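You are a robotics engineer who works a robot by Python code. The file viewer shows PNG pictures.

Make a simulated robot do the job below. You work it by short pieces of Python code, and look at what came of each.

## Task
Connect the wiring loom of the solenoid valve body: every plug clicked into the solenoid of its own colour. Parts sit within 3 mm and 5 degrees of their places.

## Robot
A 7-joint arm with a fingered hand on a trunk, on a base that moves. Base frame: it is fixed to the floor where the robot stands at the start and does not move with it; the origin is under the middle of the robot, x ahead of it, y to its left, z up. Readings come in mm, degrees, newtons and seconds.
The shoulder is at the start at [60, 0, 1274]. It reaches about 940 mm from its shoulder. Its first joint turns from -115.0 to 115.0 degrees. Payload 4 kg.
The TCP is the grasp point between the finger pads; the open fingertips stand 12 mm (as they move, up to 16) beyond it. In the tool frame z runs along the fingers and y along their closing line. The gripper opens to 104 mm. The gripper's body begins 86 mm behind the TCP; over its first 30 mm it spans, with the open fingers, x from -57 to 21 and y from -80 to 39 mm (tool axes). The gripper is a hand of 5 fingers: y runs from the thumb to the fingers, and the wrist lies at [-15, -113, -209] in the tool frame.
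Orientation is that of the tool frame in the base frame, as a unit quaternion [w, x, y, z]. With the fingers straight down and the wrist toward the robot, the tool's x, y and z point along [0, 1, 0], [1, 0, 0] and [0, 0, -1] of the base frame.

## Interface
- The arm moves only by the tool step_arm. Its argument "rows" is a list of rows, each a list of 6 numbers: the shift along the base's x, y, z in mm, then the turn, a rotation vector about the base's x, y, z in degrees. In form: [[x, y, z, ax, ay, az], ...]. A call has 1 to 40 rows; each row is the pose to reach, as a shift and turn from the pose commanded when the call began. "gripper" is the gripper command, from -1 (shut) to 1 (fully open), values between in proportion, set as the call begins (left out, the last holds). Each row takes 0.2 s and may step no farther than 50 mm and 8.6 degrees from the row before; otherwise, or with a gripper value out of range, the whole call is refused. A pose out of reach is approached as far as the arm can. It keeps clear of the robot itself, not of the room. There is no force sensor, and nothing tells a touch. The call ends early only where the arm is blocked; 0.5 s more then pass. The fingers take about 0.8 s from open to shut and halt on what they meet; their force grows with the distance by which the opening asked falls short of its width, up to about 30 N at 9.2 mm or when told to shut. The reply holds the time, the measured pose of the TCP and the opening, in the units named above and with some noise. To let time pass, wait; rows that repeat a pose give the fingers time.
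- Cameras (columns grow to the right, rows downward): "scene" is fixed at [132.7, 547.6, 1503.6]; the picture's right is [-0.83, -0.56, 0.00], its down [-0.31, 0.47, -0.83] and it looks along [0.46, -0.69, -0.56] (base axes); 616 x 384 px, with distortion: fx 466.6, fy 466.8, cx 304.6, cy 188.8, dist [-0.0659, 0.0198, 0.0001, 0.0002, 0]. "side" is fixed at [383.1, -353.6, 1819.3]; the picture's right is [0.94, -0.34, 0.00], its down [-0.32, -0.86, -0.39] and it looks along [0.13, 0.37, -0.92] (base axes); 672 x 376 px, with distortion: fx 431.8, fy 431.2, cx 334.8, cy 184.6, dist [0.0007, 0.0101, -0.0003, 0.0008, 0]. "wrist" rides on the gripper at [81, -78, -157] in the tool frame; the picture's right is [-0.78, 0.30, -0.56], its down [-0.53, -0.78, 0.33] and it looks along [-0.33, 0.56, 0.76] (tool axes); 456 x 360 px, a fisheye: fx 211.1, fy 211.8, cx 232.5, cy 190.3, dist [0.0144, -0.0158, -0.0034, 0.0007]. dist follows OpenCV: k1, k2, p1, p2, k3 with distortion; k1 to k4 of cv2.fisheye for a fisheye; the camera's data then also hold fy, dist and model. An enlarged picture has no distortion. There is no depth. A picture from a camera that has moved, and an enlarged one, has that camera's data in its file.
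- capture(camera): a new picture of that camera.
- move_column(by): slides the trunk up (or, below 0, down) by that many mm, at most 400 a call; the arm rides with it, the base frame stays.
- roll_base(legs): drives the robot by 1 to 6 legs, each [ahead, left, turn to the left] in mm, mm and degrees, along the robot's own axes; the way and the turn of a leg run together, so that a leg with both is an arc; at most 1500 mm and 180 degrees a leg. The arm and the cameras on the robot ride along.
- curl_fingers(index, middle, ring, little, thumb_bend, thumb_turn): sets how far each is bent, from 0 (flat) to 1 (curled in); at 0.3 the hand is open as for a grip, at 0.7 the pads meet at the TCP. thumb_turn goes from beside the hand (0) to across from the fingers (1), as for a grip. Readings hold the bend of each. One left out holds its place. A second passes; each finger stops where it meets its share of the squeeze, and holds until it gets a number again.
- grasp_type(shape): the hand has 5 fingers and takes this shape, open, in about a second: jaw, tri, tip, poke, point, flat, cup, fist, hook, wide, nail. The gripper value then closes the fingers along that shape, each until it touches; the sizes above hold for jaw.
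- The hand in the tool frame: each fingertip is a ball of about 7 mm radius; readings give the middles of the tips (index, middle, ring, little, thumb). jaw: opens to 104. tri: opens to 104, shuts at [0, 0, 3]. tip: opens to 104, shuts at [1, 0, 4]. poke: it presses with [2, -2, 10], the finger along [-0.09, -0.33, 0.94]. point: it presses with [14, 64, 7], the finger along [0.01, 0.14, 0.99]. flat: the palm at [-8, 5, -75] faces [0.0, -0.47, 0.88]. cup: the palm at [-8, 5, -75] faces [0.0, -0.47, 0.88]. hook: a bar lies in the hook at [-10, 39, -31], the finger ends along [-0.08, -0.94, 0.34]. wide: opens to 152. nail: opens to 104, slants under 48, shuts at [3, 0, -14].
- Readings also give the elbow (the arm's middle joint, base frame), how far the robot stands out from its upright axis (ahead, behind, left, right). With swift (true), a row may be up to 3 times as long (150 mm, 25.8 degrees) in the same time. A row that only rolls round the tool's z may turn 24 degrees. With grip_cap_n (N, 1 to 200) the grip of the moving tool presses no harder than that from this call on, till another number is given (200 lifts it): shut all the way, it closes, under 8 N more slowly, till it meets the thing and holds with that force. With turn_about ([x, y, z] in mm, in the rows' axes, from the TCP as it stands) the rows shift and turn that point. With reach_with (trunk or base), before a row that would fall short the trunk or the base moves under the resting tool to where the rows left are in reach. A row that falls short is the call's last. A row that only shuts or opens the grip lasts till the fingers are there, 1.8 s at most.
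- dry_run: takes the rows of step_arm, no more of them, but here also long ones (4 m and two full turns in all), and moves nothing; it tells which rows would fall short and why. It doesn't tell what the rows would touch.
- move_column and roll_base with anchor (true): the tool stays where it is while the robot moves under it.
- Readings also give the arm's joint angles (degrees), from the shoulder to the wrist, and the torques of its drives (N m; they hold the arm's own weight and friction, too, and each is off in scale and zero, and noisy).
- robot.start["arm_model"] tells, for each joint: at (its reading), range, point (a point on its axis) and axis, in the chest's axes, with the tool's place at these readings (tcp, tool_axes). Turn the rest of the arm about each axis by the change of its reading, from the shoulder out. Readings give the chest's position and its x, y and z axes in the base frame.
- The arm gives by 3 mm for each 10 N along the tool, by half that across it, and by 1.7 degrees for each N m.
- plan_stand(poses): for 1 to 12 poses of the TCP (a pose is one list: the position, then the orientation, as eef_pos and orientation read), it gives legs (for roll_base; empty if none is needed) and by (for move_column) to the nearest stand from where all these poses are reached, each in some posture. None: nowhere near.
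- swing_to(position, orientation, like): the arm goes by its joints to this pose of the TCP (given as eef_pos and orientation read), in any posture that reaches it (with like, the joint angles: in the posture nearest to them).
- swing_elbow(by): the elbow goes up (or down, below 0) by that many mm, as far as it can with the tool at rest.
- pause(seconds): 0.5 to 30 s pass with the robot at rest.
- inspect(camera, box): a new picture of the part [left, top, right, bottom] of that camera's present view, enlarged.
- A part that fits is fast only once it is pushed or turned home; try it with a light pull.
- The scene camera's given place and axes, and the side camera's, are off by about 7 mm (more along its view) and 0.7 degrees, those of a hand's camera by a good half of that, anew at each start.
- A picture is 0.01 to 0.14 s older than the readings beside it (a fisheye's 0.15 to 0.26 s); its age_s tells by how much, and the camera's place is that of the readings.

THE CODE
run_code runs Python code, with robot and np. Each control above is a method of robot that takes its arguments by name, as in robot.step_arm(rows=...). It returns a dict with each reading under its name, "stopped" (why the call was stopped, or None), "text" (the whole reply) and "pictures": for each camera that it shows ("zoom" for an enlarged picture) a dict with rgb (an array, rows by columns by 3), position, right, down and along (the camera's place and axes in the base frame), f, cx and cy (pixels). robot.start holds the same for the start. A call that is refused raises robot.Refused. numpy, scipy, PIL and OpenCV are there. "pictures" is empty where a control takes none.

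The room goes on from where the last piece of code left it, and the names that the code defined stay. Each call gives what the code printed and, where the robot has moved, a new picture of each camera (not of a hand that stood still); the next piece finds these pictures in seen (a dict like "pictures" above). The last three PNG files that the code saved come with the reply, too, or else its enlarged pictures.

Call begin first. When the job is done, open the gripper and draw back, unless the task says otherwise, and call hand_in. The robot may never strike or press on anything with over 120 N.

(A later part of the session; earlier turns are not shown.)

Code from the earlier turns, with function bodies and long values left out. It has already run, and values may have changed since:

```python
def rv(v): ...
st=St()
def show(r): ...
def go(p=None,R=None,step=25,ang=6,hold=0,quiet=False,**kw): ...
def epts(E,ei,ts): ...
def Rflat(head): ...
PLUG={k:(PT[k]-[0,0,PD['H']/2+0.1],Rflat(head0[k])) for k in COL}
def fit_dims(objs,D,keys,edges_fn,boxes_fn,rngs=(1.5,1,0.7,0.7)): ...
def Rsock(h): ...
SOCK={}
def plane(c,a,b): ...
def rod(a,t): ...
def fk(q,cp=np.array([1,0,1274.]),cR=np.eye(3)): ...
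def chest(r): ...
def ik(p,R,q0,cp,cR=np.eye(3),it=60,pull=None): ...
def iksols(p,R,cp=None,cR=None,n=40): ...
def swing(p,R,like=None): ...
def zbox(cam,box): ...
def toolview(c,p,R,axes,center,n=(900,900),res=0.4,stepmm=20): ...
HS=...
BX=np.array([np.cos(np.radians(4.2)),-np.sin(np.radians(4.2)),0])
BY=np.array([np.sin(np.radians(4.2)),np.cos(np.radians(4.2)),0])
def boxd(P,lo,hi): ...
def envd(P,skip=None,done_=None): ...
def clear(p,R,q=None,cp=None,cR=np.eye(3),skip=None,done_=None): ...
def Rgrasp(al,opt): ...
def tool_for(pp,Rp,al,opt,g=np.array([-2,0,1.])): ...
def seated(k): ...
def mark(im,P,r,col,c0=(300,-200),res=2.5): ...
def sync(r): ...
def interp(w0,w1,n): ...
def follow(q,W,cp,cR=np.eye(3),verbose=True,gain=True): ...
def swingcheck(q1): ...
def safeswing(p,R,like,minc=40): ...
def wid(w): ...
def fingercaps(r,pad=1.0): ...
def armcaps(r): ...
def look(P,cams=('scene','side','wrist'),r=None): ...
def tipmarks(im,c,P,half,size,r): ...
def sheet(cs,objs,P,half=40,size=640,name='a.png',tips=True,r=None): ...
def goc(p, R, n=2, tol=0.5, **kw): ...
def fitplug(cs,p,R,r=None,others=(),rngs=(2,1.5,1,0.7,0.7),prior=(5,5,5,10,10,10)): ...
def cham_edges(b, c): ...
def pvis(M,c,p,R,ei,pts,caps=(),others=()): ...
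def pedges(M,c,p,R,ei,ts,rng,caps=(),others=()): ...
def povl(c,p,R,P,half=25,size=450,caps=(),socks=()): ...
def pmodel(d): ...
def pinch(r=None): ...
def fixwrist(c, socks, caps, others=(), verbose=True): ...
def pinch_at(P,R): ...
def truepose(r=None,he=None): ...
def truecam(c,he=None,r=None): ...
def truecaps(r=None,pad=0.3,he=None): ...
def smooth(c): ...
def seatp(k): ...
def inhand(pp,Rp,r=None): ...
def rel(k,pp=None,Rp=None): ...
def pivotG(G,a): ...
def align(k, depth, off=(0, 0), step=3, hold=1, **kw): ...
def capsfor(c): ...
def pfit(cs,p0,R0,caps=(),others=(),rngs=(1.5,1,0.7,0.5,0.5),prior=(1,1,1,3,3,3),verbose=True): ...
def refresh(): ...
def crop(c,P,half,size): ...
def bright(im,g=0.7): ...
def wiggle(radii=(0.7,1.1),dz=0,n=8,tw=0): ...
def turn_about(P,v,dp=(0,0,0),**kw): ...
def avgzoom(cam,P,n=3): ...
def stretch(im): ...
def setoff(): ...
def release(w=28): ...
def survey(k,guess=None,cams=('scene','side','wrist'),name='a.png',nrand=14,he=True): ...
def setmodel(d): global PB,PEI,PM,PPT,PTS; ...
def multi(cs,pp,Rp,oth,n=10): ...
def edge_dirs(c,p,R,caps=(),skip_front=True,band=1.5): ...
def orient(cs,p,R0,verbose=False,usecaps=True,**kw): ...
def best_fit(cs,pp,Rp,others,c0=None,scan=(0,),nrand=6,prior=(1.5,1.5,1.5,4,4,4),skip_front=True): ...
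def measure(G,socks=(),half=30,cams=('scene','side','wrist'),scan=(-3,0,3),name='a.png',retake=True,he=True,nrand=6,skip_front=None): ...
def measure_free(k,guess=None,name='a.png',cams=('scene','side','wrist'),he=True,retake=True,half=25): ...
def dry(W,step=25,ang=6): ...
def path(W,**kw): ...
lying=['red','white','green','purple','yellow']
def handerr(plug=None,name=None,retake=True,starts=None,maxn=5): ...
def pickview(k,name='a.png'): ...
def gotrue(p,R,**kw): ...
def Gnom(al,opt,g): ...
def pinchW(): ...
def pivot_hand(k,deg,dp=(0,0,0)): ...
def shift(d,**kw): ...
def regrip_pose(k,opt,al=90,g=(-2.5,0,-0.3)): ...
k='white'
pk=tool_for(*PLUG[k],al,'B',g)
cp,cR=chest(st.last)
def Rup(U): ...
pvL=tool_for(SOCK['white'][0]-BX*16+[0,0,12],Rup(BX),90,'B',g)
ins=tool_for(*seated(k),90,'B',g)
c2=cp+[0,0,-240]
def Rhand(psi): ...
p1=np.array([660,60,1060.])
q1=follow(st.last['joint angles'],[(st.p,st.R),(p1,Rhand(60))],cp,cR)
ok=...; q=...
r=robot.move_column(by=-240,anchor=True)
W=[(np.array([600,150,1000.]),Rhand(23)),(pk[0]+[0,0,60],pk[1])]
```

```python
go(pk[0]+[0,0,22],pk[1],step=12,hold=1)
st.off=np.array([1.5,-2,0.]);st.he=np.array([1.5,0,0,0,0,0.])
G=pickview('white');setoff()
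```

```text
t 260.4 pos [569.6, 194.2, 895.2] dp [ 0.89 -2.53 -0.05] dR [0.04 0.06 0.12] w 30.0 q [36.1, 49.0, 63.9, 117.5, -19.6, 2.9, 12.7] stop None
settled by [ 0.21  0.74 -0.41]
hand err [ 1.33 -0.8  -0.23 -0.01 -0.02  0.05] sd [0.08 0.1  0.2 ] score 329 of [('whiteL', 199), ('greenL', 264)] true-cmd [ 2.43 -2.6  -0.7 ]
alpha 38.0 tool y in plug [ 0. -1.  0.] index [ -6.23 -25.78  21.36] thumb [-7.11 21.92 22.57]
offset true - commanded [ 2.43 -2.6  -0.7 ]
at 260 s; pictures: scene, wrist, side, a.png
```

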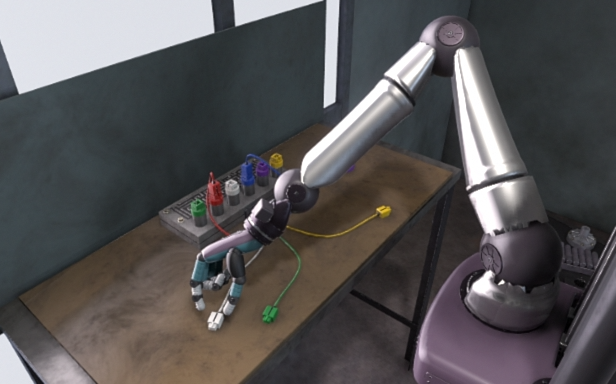

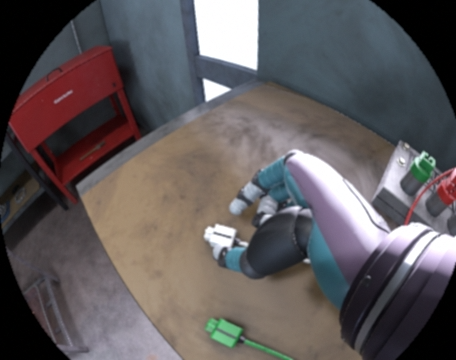

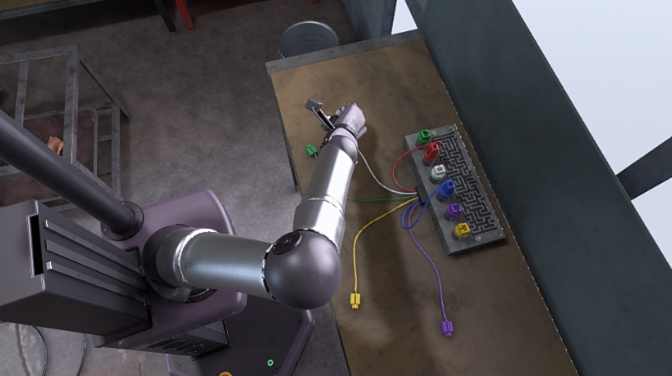

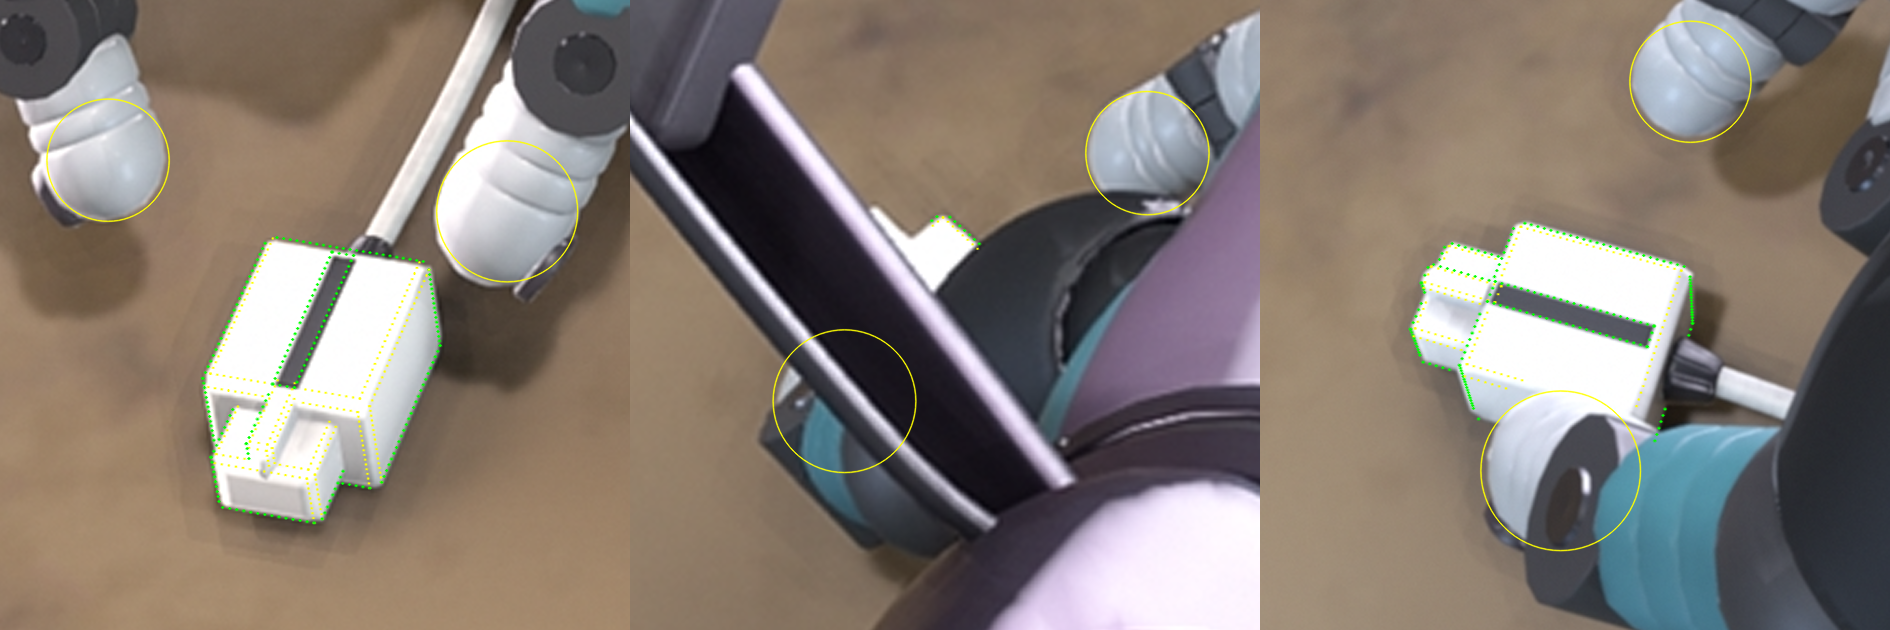

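```python
gotrue(pk[0]+[0,0,14],pk[1],step=6,hold=1)
go(st.p+[0,0,-13.7],step=4,hold=2)
G=pickview('white')
```

```text
t 261.4 pos [565.8, 197.4, 887.4] dp [-0.48 -1.93 -0.55] dR [0.08 0.06 0.32] w 30.0 q [35.0, 49.2, 62.6, 118.1, -19.6, 1.3, 12.7] stop None
t 263.1 pos [566.0, 197.8, 874.7] dp [-0.28 -1.53  0.45] dR [0.08 0.06 0.32] w 33.3 q [33.6, 50.7, 60.7, 118.1, -20.2, -0.3, 12.0] stop None
settled by [ 0.86 -0.73  0.55]
hand err [ 1.03  0.33 -0.52 -0.01 -0.01  0.16] sd [0.06 0.08 0.17] score 345 of [('whiteL', 240), ('greenL', 267)] true-cmd [ 1.61 -1.93  0.48]
alpha 38.0 tool y in plug [ 0. -1. -0.] index [ -1.9  -24.09   1.49] thumb [-2.85 23.6   2.78]
at 263 s; pictures: scene, wrist, side, a.png
```

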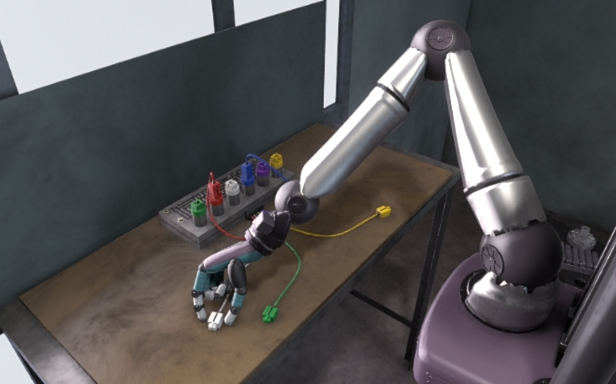

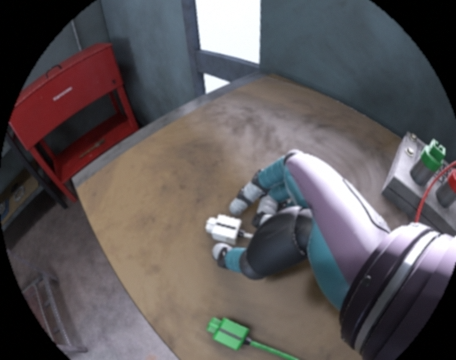

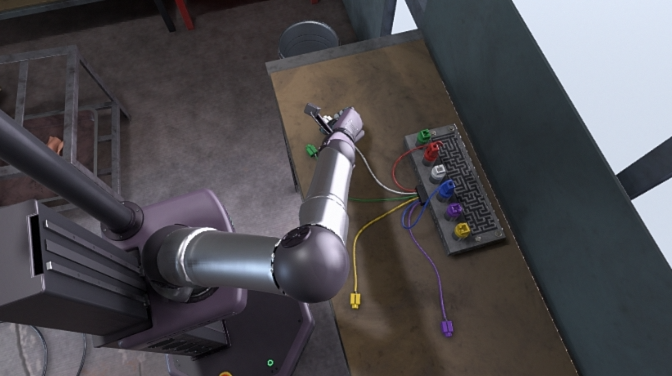

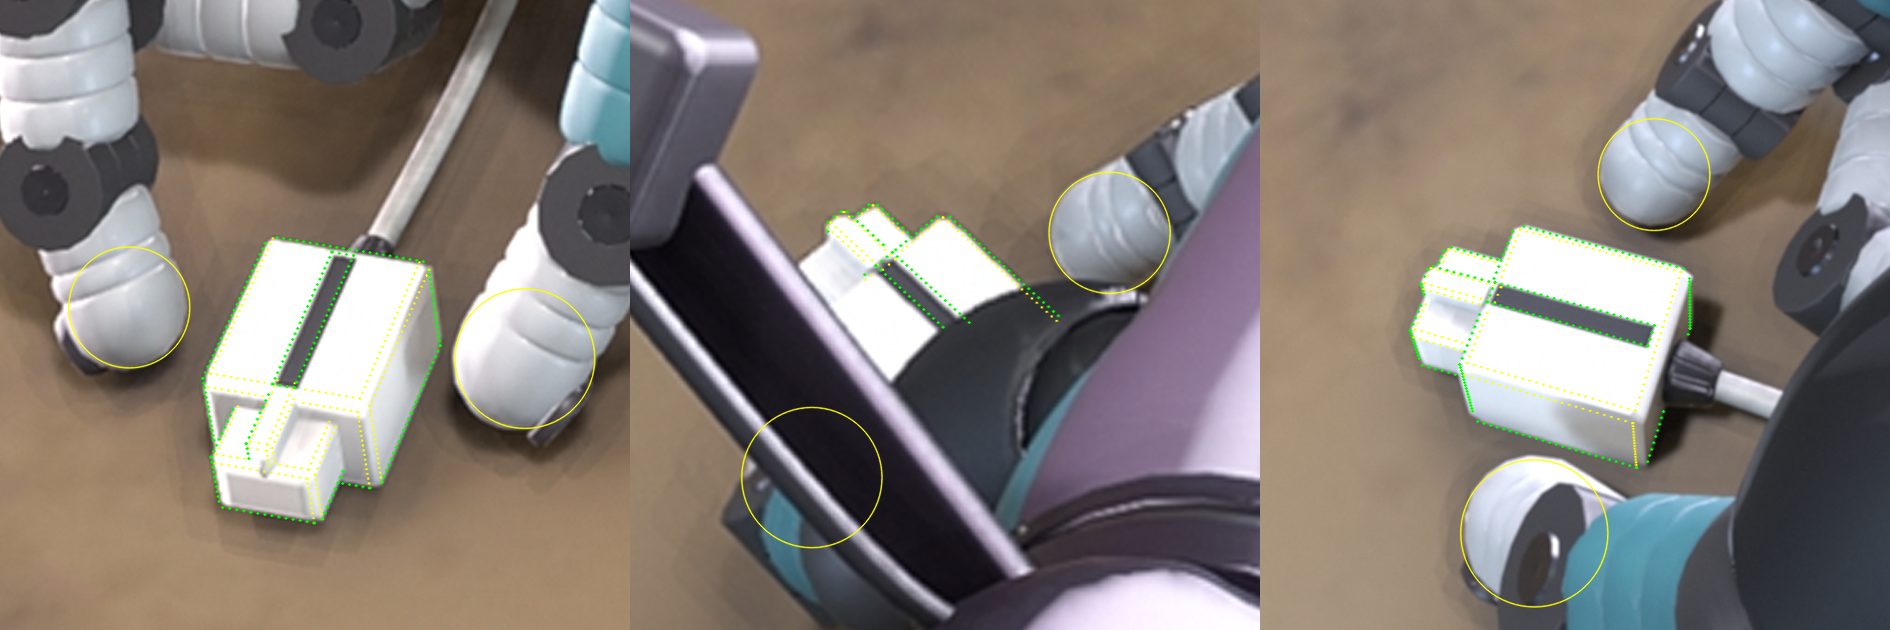

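```python
n_=PLUG['white'][1][:,0]
go(st.p+[0,0,-1.3]-n_*0.8,hold=1)
go(gripper=-1,grip_cap_n=10,hold=6)
G=pickview('white','b.png')
lying.remove('white')
go(st.p+[0,0,12]-n_*3,step=4,hold=2)
G=measure(G,scan=(-6,-3,0,3))
```

```text
t 264.2 pos [567.2, 196.3, 873.7] dp [ 0.6  -2.3   0.75] dR [0.08 0.06 0.32] w 32.3 q [33.9, 51.0, 60.8, 117.9, -20.3, -0.1, 11.9] stop None
t 266.2 pos [566.4, 196.5, 872.7] dp [-0.2  -2.1  -0.25] dR [0.08 0.06 0.32] w 17.2 q [33.8, 51.0, 60.7, 117.9, -20.3, -0.2, 11.9] stop None
settled by [ 0.42 -0.83  1.7 ]
hand err [ 1.15  0.78 -3.48 -0.01  0.03  0.31] sd [0.07 0.09 0.18] score 288 of [('greenL', 242), ('whiteL', 205)] true-cmd [ 1.37 -2.15 -2.02]
alpha 38.1 tool y in plug [ 0.01 -1.   -0.  ] index [ -2.66 -14.28  -1.02] thumb [-2.98 14.01  0.57]
t 267.5 pos [567.5, 193.6, 885.2] dp [-0.3  -2.25  0.25] dR [0.08 0.06 0.32] w 14.8 q [35.4, 49.9, 62.6, 117.9, -19.9, 1.5, 12.1] stop None
settled by [ 0.56 -0.25  0.34]
hand err [ 2.42 -0.18  3.69 -0.   -0.02  0.01] sd [0.17 0.22 0.96] score 171 of [('greenL', 254)] true-cmd [ 2.68 -2.68  4.28]
edge score 221 -> 215 [82, 40, 181] dir-fit change [-3.27  0.55  0.28] sd [2.35 2.14 0.72] rms 0.62
alpha 39.0 tool y in plug [-0.01 -1.   -0.04] index [ -3.76 -13.41   0.64] thumb [-3.48 16.62  3.06]
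at 268 s; pictures: scene, wrist, side, b.png, a.png
```

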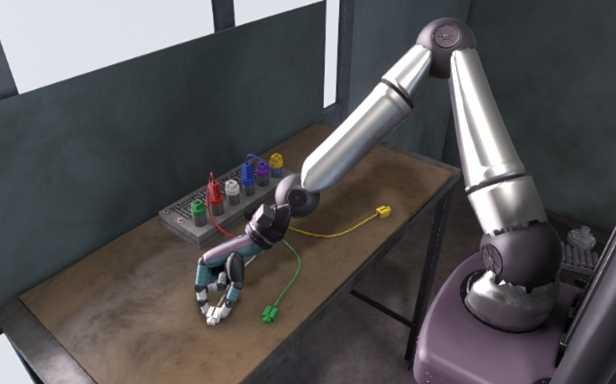

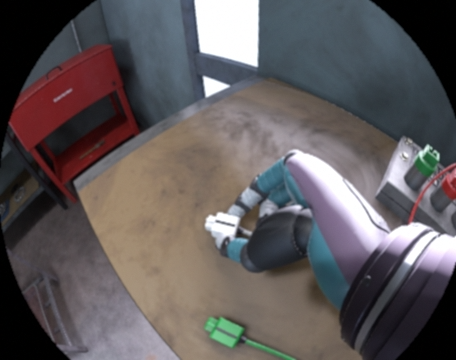

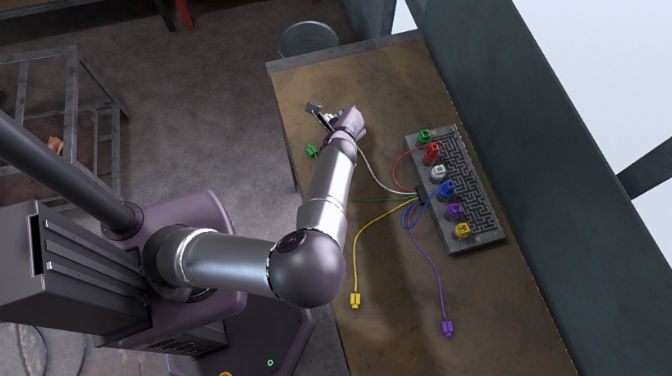

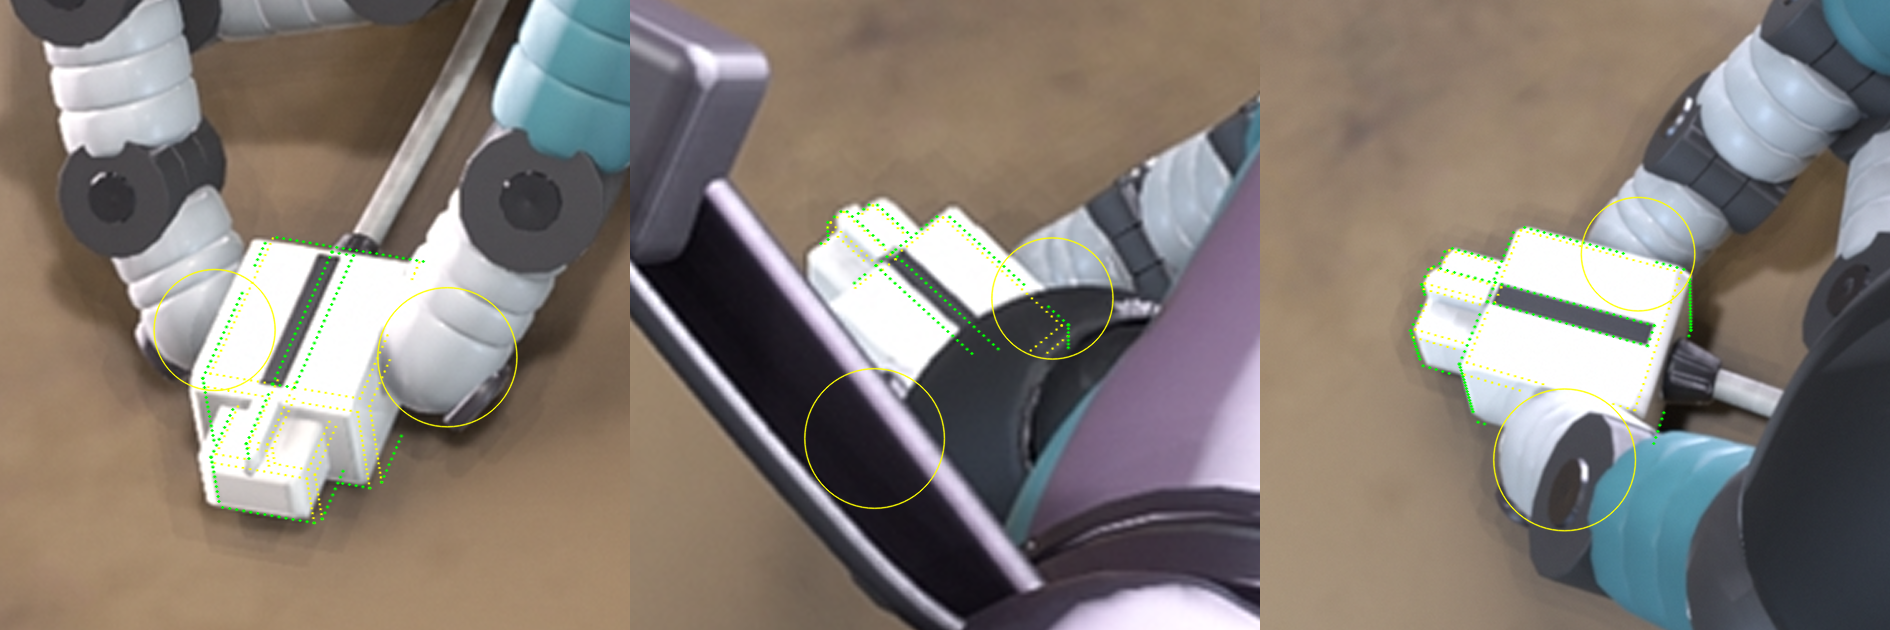

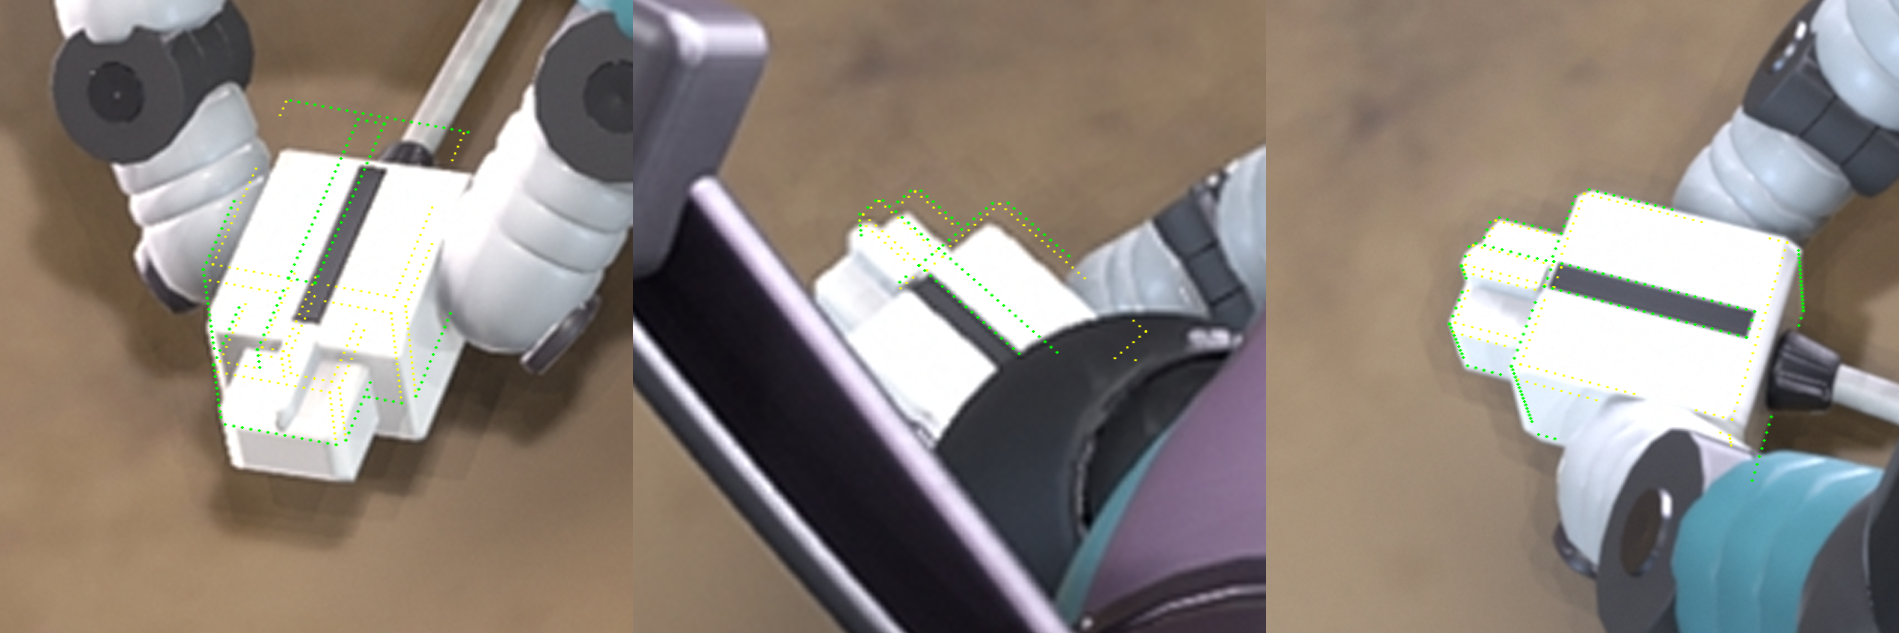

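```python
st.he=np.array([1.3,-0.3,-0.3,0,0,0.]);st.off=np.array([1.6,-2,0.])
g=np.array([-3.4,0,1.2]);G=Gnom(39,'B',g)
RIB=np.array([18.68,0,7.85])
def pose_for_rib(C,U,tilt,G):
    # hand pose that puts the rib corner at C with the plug tilted from upright toward U
    Ru=Rup(U);Rp=rv(-Ru[:,1]*tilt)@Ru;pp=C-Rp@RIB;R=Rp@G[1].T;return pp-R@G[0],R
Cw=SOCK['white'][0]-BX*9.54+BY*1+[0,0,-4.5]
pv=pose_for_rib(Cw,BX,45,G);print(pv[0],pv[1][:,2],pv[1][:,1],clear(*pv))
for t in (51,45,40,35): print(t,clear(*pose_for_rib(Cw,BX,t,G)))
cp,cR=chest(st.last)
W=[(st.p+[10,-25,60],st.R),(np.array([615,110,1010.]),Rhand(20)),(np.array([650,40,1030.]),Rhand(-35)),(np.array([675,-20,1020.]),Rhand(-80)),(pv[0]-BX*18+[0,0,25],pv[1])]
follow(st.last['joint angles'],[(st.p,st.R)]+W,cp,cR);dry(W)
path(W[:3],step=20,ang=5)
```

```text
[710.55 -39.25 960.41] [-0.1   0.01 -0.99] [-0.07 -1.    0.  ] (8.4, 'red', 0)
51 (10.9, 'red', 0)
45 (8.4, 'red', 0)
40 (6.3, 'red', 0)
35 (4.3, 'red', 0)
[578. 171. 945.] [ 45.  46.  73. 116. -16.  12.  10.] clear (32.3, 'table', 15) margin 35 maxstep 2
[ 615.  110. 1010.] [ 20.  12.  45. 108. -21.  28.  17.] clear (91.0, 'table', 15) margin 30 maxstep 5
[ 650.   40. 1030.] [-14.  15.  11.  97. -43.  55.  80.] clear (84.1, 'red', 5) margin 28 maxstep 6
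[ 675.  -20. 1020.] [-19.  28.  -0.  80. -37.  80. 108.] clear (74.1, 'blue', 5) margin 28 maxstep 6
[693. -38. 985.] [-16.  40.  -2.  68. -32.  91. 111.] clear (34.5, 'red', 0) margin 24 maxstep 6
every row is in reach
fingertips at the last pose, as now bent (base frame): [[691.0, -56.0, 981.0], [690.0, -37.0, 1043.0], [675.0, -34.0, 1051.0], [664.0, -32.0, 1058.0], [694.0, -25.0, 982.0]]
t 269.0 pos [577.3, 168.4, 944.8] dp [-0.5  -2.45 -0.15] dR [0.08 0.06 0.32] w 14.8 q [45.9, 46.7, 73.5, 115.8, -17.7, 12.6, 11.8] stop None
t 271.3 pos [615.7, 108.1, 1009.3] dp [ 0.7 -1.9 -0.7] dR [-0.19  0.13  0.11] w 14.8 q [32.2, 15.4, 59.9, 107.8, -30.5, 29.8, 24.2] stop None
t 273.9 pos [651.8, 38.8, 1029.7] dp [ 1.8 -1.2 -0.3] dR [-0.16  0.31  0.44] w 14.8 q [9.6, 17.5, 39.4, 97.3, -51.4, 60.3, 84.7] stop None
at 274 s; pictures: scene, wrist, side
```

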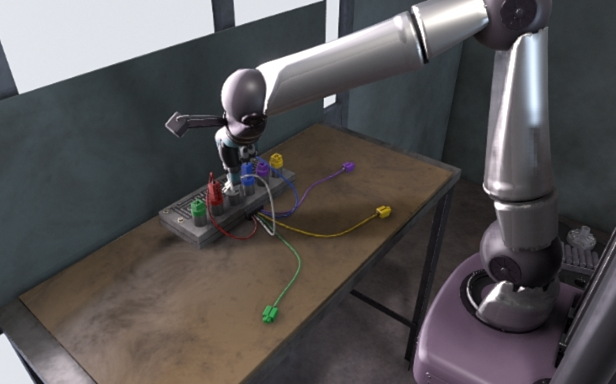

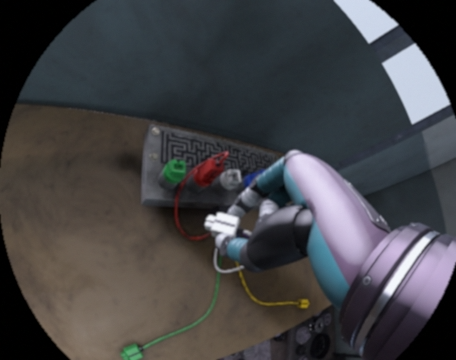

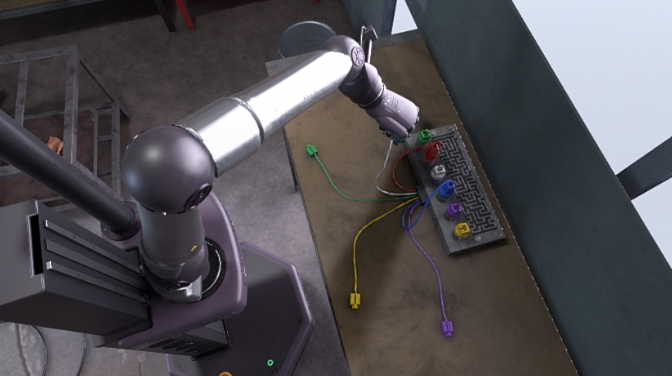

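```python
def clears(p,R,q=None):
    cp,cR=chest(st.last);P=p+HS[:,:3]@R.T;r=HS[:,3].copy()
    if q is None: q,ok=ik(p,R,st.last['joint angles'],cp,cR)
    pts=fk(q,cp,cR)[2]
    A=np.r_[np.linspace(pts[5],pts[3],10),np.linspace(pts[3],pts[1],6)];P=np.r_[P,A];r=np.r_[r,np.linspace(42,55,10),np.full(6,60)]
    D=envd(P);return {k:(int((D[k]-r).min()),int((D[k]-r).argmin())) for k in D}
print(np.c_[np.arange(len(HS)),HS].round().astype(int).tolist())
print(clears(*pv))
path(W[3:],step=15,ang=5)
go(pv[0]-BX*12+[0,0,8],step=6,hold=2)
G=measure(G,socks=('white',),scan=(-6,-3,0,3,6),half=35)
```

```text
[[0, 1, -33, -15, 10], [1, 1, -37, -32, 10], [2, 2, -40, -50, 12], [3, 6, -39, -66, 15], [4, 8, -38, -82, 17], [5, 3, 27, -12, 8], [6, 5, 32, -24, 8], [7, 7, 37, -35, 9], [8, 10, 35, -55, 9], [9, 12, 33, -75, 10], [10, -8, 32, -33, 11], [11, -9, 18, -31, 8], [12, -9, 5, -31, 10], [13, -28, 28, -37, 11], [14, -24, 0, -39, 10], [15, -46, 18, -45, 10], [16, -37, -3, -47, 9], [17, -46, 20, -62, 8], [18, 5, 10, -90, 20], [19, -35, 10, -88, 20], [20, 0, -25, -105, 22], [21, -32, -25, -105, 22], [22, -15, -50, -125, 30], [23, -15, -71, -153, 34], [24, -15, -92, -181, 34], [25, -15, -113, -209, 42], [26, 85, -81, -167, 21], [27, 78, -87, -180, 6], [28, 55, -78, -160, 8], [29, 30, -75, -156, 8]]
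{'table': (101, 5), 'body': (60, 5), 'grom': (76, 5), 'board': (43, 26), 'green': (48, 0), 'red': (8, 0), 'white': (23, 5), 'blue': (11, 6), 'purple': (56, 5), 'yellow': (95, 7)}
t 276.4 pos [674.4, -20.1, 1020.1] dp [-0.6 -0.1  0.1] dR [-0.02  0.23  0.44] w 14.8 q [2.0, 30.3, 29.8, 80.8, -50.0, 87.0, 114.8] stop None
t 277.7 pos [692.6, -37.8, 985.2] dp [ 0.    0.13 -0.21] dR [-0.08 -0.03  0.42] w 14.8 q [-0.2, 41.3, 25.4, 68.5, -46.7, 97.3, 119.0] stop None
t 279.0 pos [698.5, -39.3, 968.9] dp [-0.08 -0.93  0.49] dR [-0.07  0.31  0.42] w 14.8 q [-0.5, 43.3, 24.7, 68.0, -47.1, 95.9, 119.6] stop None
settled by [ 1.44 -1.29 -0.68]
hand err [-0.13  0.57  1.37 -0.03 -0.    0.05] sd [0.08 0.07 0.18] score 393 of [('whiteS', 115), ('greenS', 141), ('redP', 52), ('purpleS', 169), ('blueP', 73)] true-cmd [ 1.22 -1.64  1.18]
edge score 213 -> 209 [86, 193] dir-fit change [ 0.07  1.39 -0.57] sd [0.84 1.23 0.47] rms 0.30
alpha 35.5 tool y in plug [-0.01 -1.    0.01] index [ -4.26 -13.32   2.33] thumb [-3.94 16.79  3.19]
nose tip in socket frame (depth, w, u) [ 1.71 25.25 -1.48] turn about (n,w,u) [ 84.24 -38.28 -37.24]
at 279 s; pictures: scene, wrist, side, a.png
```

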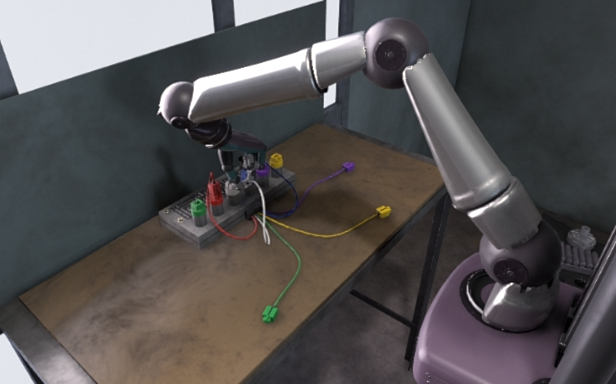

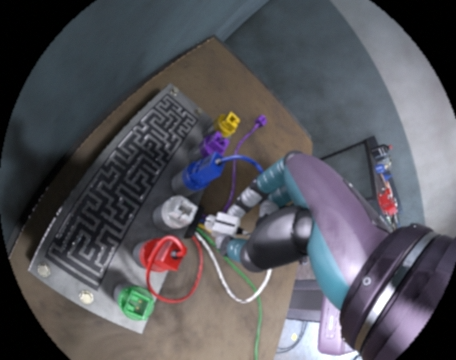

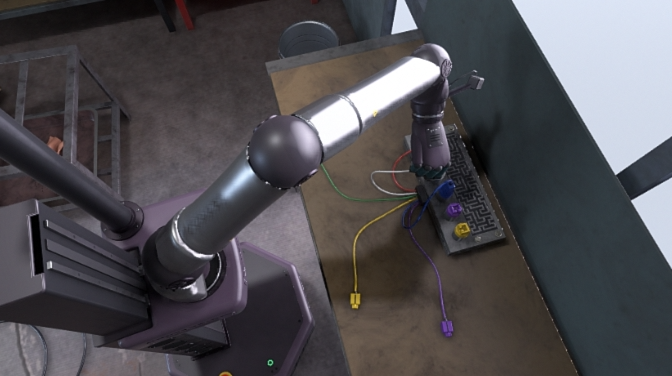

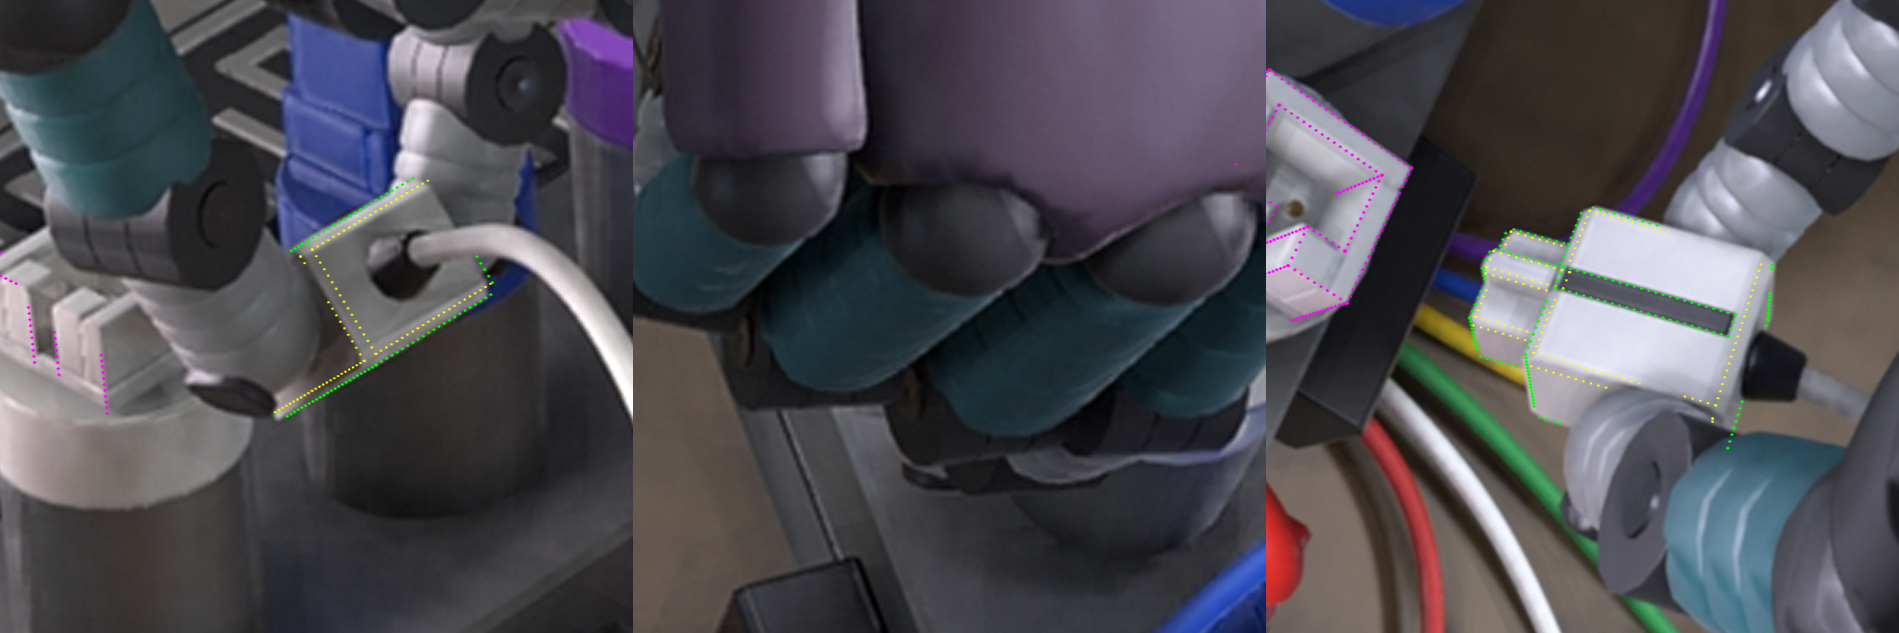

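```python
setoff()
def tilt_of(Rp,U): n=Rp[:,0];return np.degrees(np.arctan2(n@U,-n[2]))
def rib_to(C,**kw):
    pp,Rp=st.plug;d=C-(pp+Rp@RIB);print('rib move',d);return shift(d,**kw)
def arc(U,deg,pre=1.0,stepdeg=3):
    # swing the pinch about the rib corner, hand orientation fixed
    pp,Rp=st.plug;C=pp+Rp@RIB;P=pinchW();w=Rup(U)[:,1];n=int(abs(deg)/stepdeg)+1;rows=[]
    for i in range(1,n+1):
        Q=rv(w*deg*i/n);rows.append(np.r_[Q@(P-C)+C-P+np.array(U)*pre*min(1,i/2),0,0,0])
    r=robot.step_arm(rows=[[float(x) for x in q] for q in rows+[rows[-1]]*2]);st.p=st.p+rows[-1][:3];st.last=r;show(r);print('arc shift',rows[-1][:3]);return r
print('tilt',tilt_of(st.plug[1],BX))
Cw=SOCK['white'][0]-BX*9.54+BY*1+[0,0,-5.0]
rib_to(Cw-BX*4,step=4,hold=1)
shift(BX*3.7,step=1.5,hold=1)
arc(BX,24,pre=1.3)
G=measure(pivotG(G,20),socks=('white',),scan=(-9,-6,-3,0,3,6),half=30)
print('tilt',tilt_of(st.plug[1],BX),'rib',(st.plug[0]+st.plug[1]@RIB-SOCK['white'][0])@np.c_[BX,BY,[0,0,1]])
```

```text
offset true - commanded [ 1.22 -1.64  1.18]
tilt 48.333149641290525
rib move [ 6.74  2.08 -9.23]
t 280.1 pos [705.7, -37.2, 959.4] dp [ 0.38 -0.9   0.23] dR [-0.07  0.31  0.42] w 14.8 q [-1.1, 44.9, 24.3, 66.7, -47.3, 95.6, 119.8] stop None
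t 281.5 pos [709.6, -38.4, 959.8] dp [ 0.59 -1.83  0.63] dR [-0.19  0.2   0.42] w 14.8 q [-1.3, 45.5, 24.1, 65.6, -47.4, 95.8, 119.4] stop None
t 283.7 pos [715.8, -38.6, 966.1] dp [-1.28 -1.44 -0.64] dR [-0.19  0.2   0.42] w 14.7 q [-1.7, 46.2, 23.8, 62.9, -47.6, 97.1, 117.8] stop None
arc shift [ 8.06 -0.59  7.57]
settled by [ 2.67 -1.84  0.81]
hand err [-0.2   1.97 -0.84 -0.    0.02 -0.1 ] sd [0.09 0.06 0.16] score 411 of [('whiteS', 105), ('greenS', 159), ('redP', 55), ('purpleS', 170), ('blueP', 81)] true-cmd [ 1.18 -1.31 -0.67]
edge score 170 -> 160 [104, 141] dir-fit change [ 2.82 -0.01  0.07] sd [0.6  0.58 0.42] rms 0.23
alpha 61.0 tool y in plug [-0.01 -1.    0.03] index [ -2.92 -13.64   2.41] thumb [-3.08 16.49  2.54]
nose tip in socket frame (depth, w, u) [ 8.99 16.05  1.7 ] turn about (n,w,u) [ 90.14 -18.62 -17.4 ]
tilt 22.882354609856797 rib [-8.87  1.47 -5.83]
at 284 s; pictures: scene, wrist, side, a.png
```

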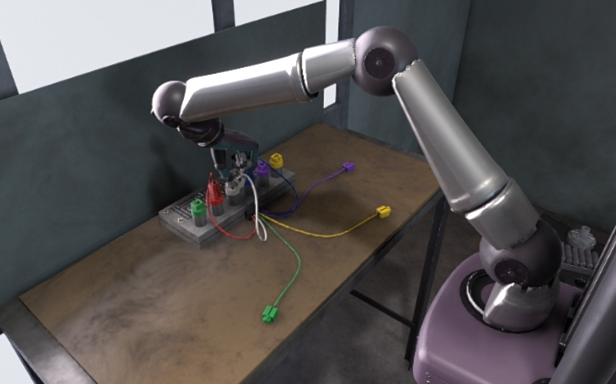

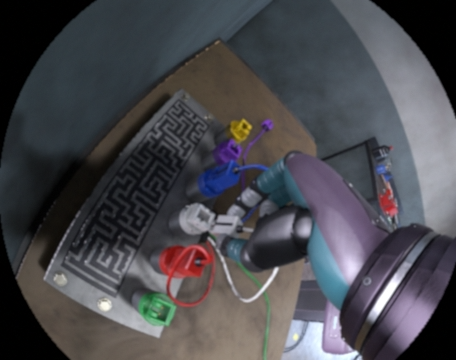

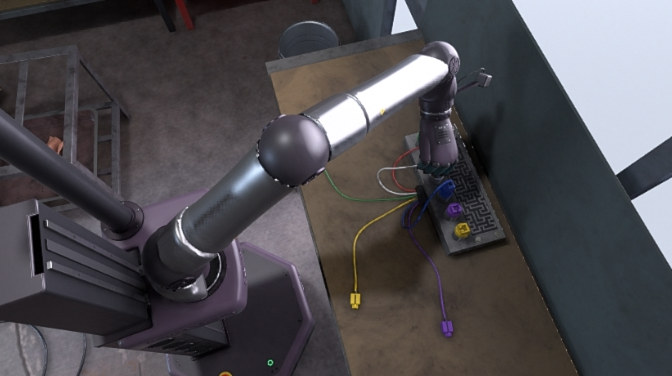

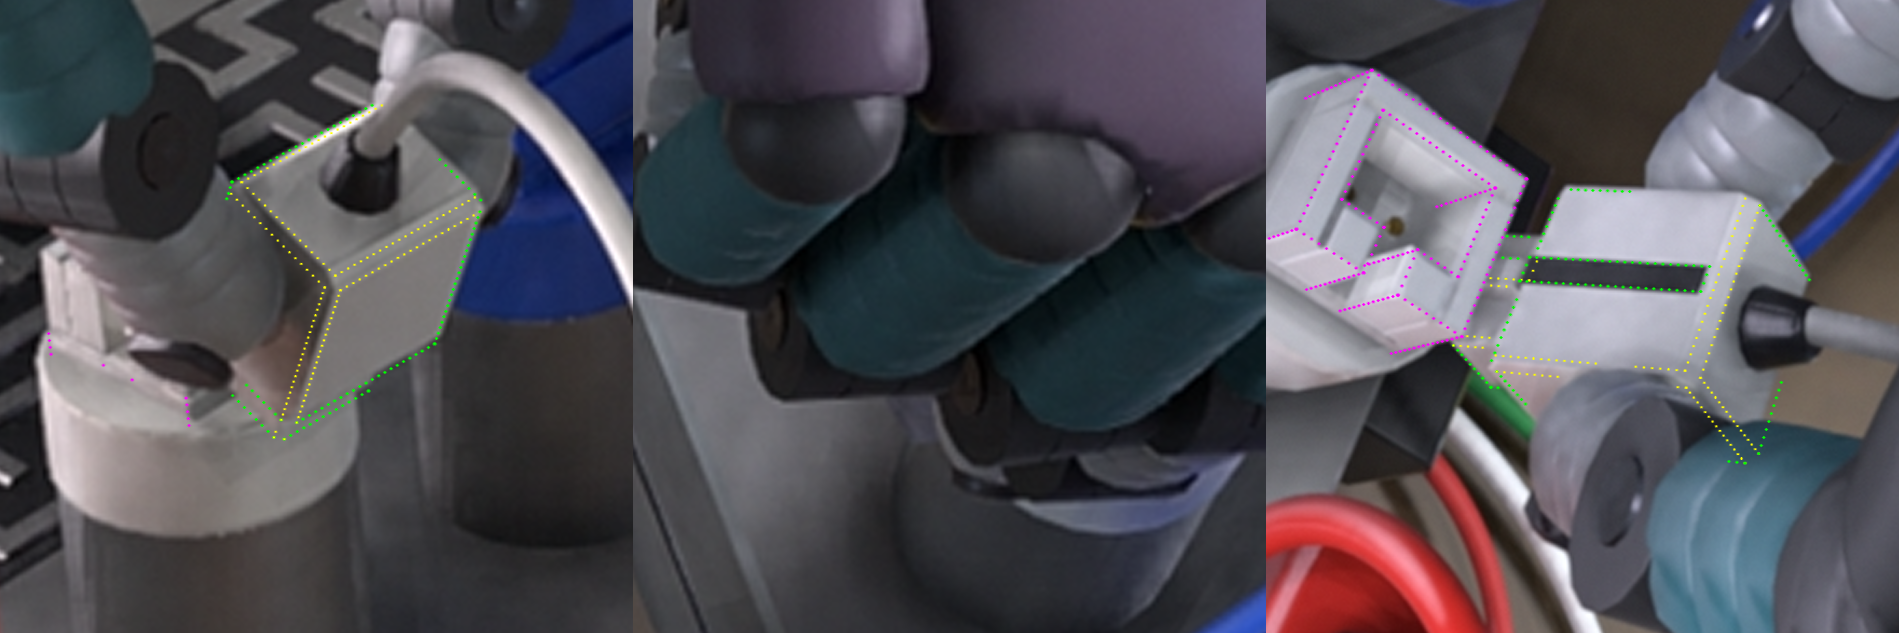

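```python
arc(BX,22,pre=0.6)
pivot_hand('green',12,BX*0.6)
G=measure(pivotG(G,33),socks=('white',),scan=(-9,-6,-3,0,3,6),half=30)
print('tilt',tilt_of(st.plug[1],BX),'rib',(st.plug[0]+st.plug[1]@RIB-SOCK['white'][0])@np.c_[BX,BY,[0,0,1]])
```

```text
t 285.8 pos [724.6, -40.3, 969.5] dp [-0.74 -2.53 -0.94] dR [-0.08  0.2   0.42] w 14.6 q [-2.0, 47.3, 23.4, 60.2, -47.9, 98.0, 116.5] stop None
arc shift [ 8.26 -0.61  3.7 ]
t 287.3 pos [725.9, -38.4, 970.8] dp [ 0.66 -0.64  0.48] dR [0.2  0.26 0.19] w 15.2 q [-0.5, 40.8, 24.7, 72.2, -50.9, 86.8, 128.5] stop None
settled by [ 0.72 -1.98 -0.21]
hand err [-0.06  1.25 -0.25 -0.09  0.02 -0.11] sd [0.08 0.07 0.18] score 355 of [('greenS', 136), ('whiteS', 83), ('redP', 50), ('purpleS', 160), ('blueP', 75)] true-cmd [ 1.32 -1.37  0.02]
edge score 150 -> 128 [95, 89] dir-fit change [2.59 0.47 1.86] sd [0.54 0.58 0.47] rms 0.79
alpha 95.3 tool y in plug [-0.03 -1.   -0.02] index [ -2.81 -12.9    2.96] thumb [-1.89 15.97  3.94]
nose tip in socket frame (depth, w, u) [ 5.33 16.65  1.27] turn about (n,w,u) [88.65 -1.72  1.01]
tilt 0.4309110218182744 rib [-8.81  1.43 -5.14]
at 287 s; pictures: scene, wrist, side, a.png
```

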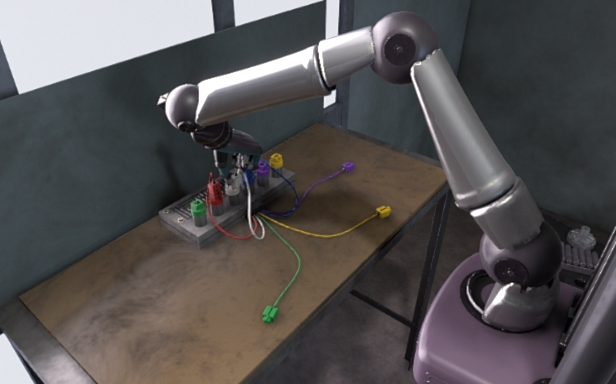

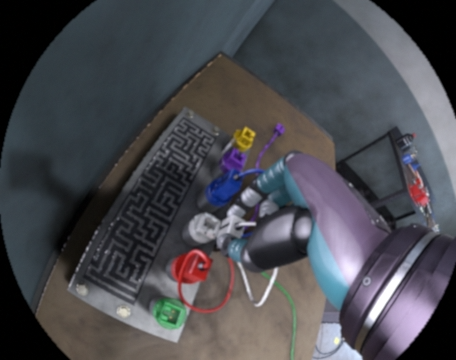

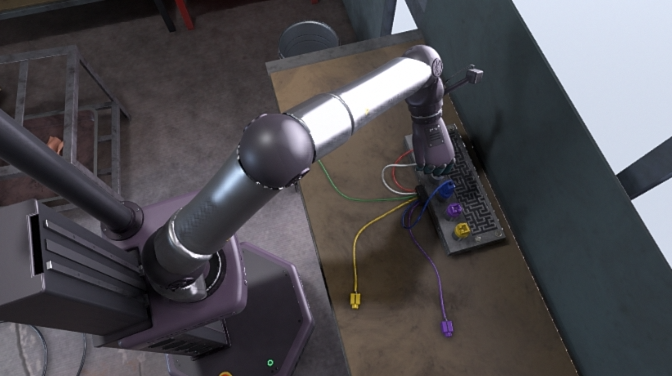

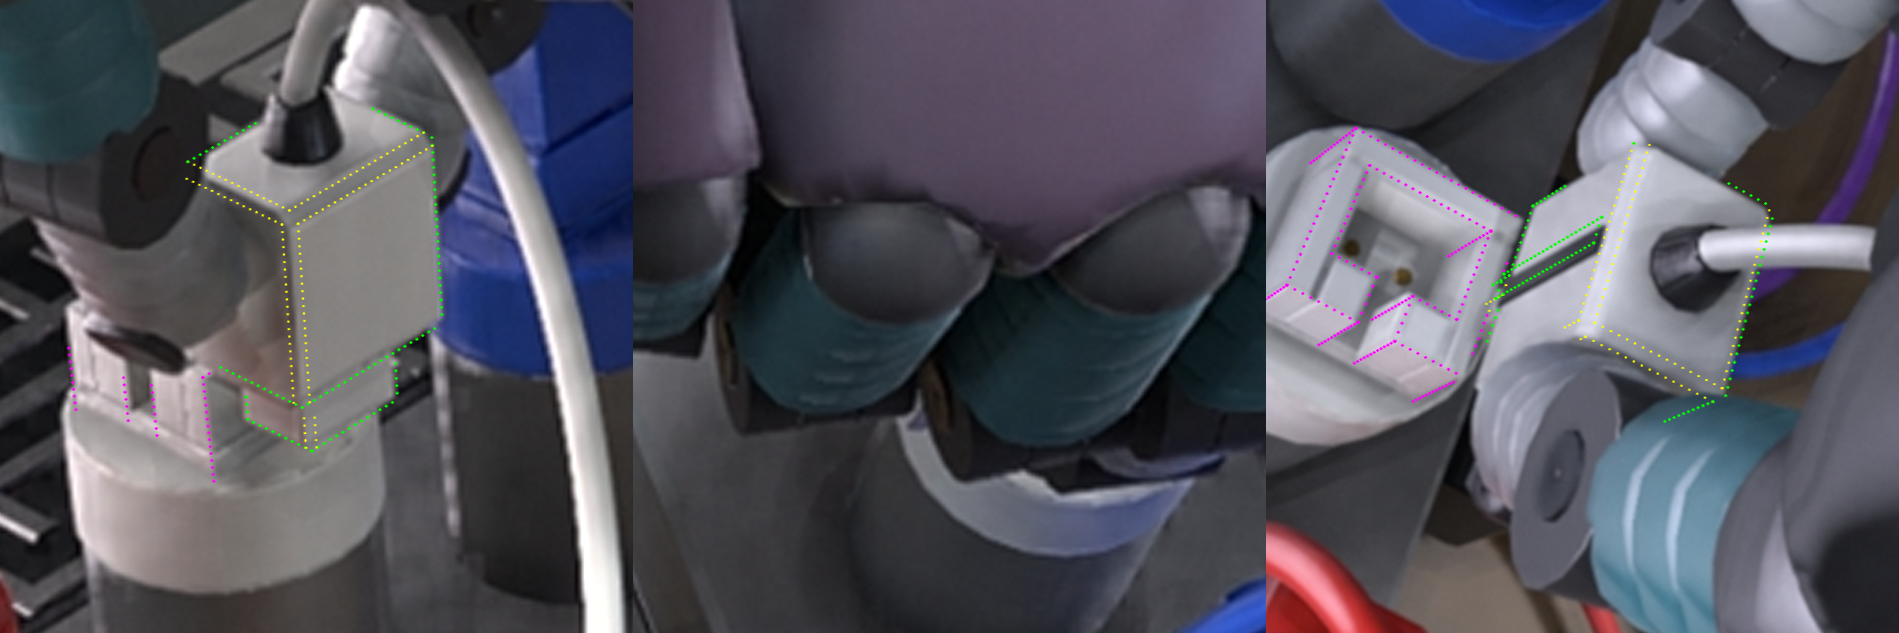

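```python
go(gripper=-1,grip_cap_n=16,hold=3,quiet=True)
shift(-BX*4,step=2)
shift(np.array([0,0,25.]),step=8,hold=1)
G=measure(pivotG(G,-5),socks=('white',),scan=(-6,-3,0,3,6),half=30,name='b.png')
setoff()
def hand_for(pp,Rp,G): R=Rp@G[1].T;return pp-R@G[0],R
S,Rs=SOCK['white']
tgt=hand_for(S+[0,0,18.8+16]-BX*8,Rs,G);print(tgt[0],tgt[1][:,2],clears(*tgt))
cp,cR=chest(st.last)
follow(st.last['joint angles'],[(st.p,st.R),tgt],cp,cR)
```

```text
t 289.0 pos [722.0, -38.9, 971.2] dp [ 0.75 -1.43  0.88] dR [0.2  0.14 0.08] w 15.3 q [-0.4, 40.1, 24.7, 73.4, -50.8, 86.4, 129.0] stop None
t 290.4 pos [721.9, -38.2, 996.6] dp [ 0.65 -0.73  1.28] dR [0.31 0.14 0.08] w 15.3 q [-0.7, 38.6, 24.6, 71.3, -50.0, 88.9, 126.6] stop None
settled by [-0.14 -0.41 -0.6 ]
hand err [ 1.19 -0.34 -1.02 -0.01 -0.01  0.03] sd [0.12 0.1  0.2 ] score 376 of [('whiteS', 103), ('greenS', 124), ('purpleS', 161), ('redP', 65), ('blueP', 72)] true-cmd [ 1.7  -1.49 -0.33]
edge score 165 -> 147 [114, 114] dir-fit change [ 2.4   1.04 -0.47] sd [0.54 0.57 0.47] rms 1.07
alpha 88.6 tool y in plug [-0.05 -1.   -0.07] index [ -2.14 -14.16   3.13] thumb [-0.88 15.09  4.44]
nose tip in socket frame (depth, w, u) [-19.81  17.66   2.29] turn about (n,w,u) [85.78 -7.79 -3.53]
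offset true - commanded [ 1.7  -1.49 -0.33]
[731.15 -39.22 990.93] [ 0.04 -0.03 -1.  ] {'table': (132, 0), 'body': (91, 0), 'grom': (107, 0), 'board': (100, 7), 'green': (86, 5), 'red': (37, 5), 'white': (44, 5), 'blue': (44, 5), 'purple': (85, 15), 'yellow': (112, 15)}
[731. -39. 991.] [ 14.  23.  23.  96. -40.  29.  42.] clear (28.9, 'red', 0) margin 29 maxstep 7
at 290 s; pictures: scene, wrist, side, b.png
```

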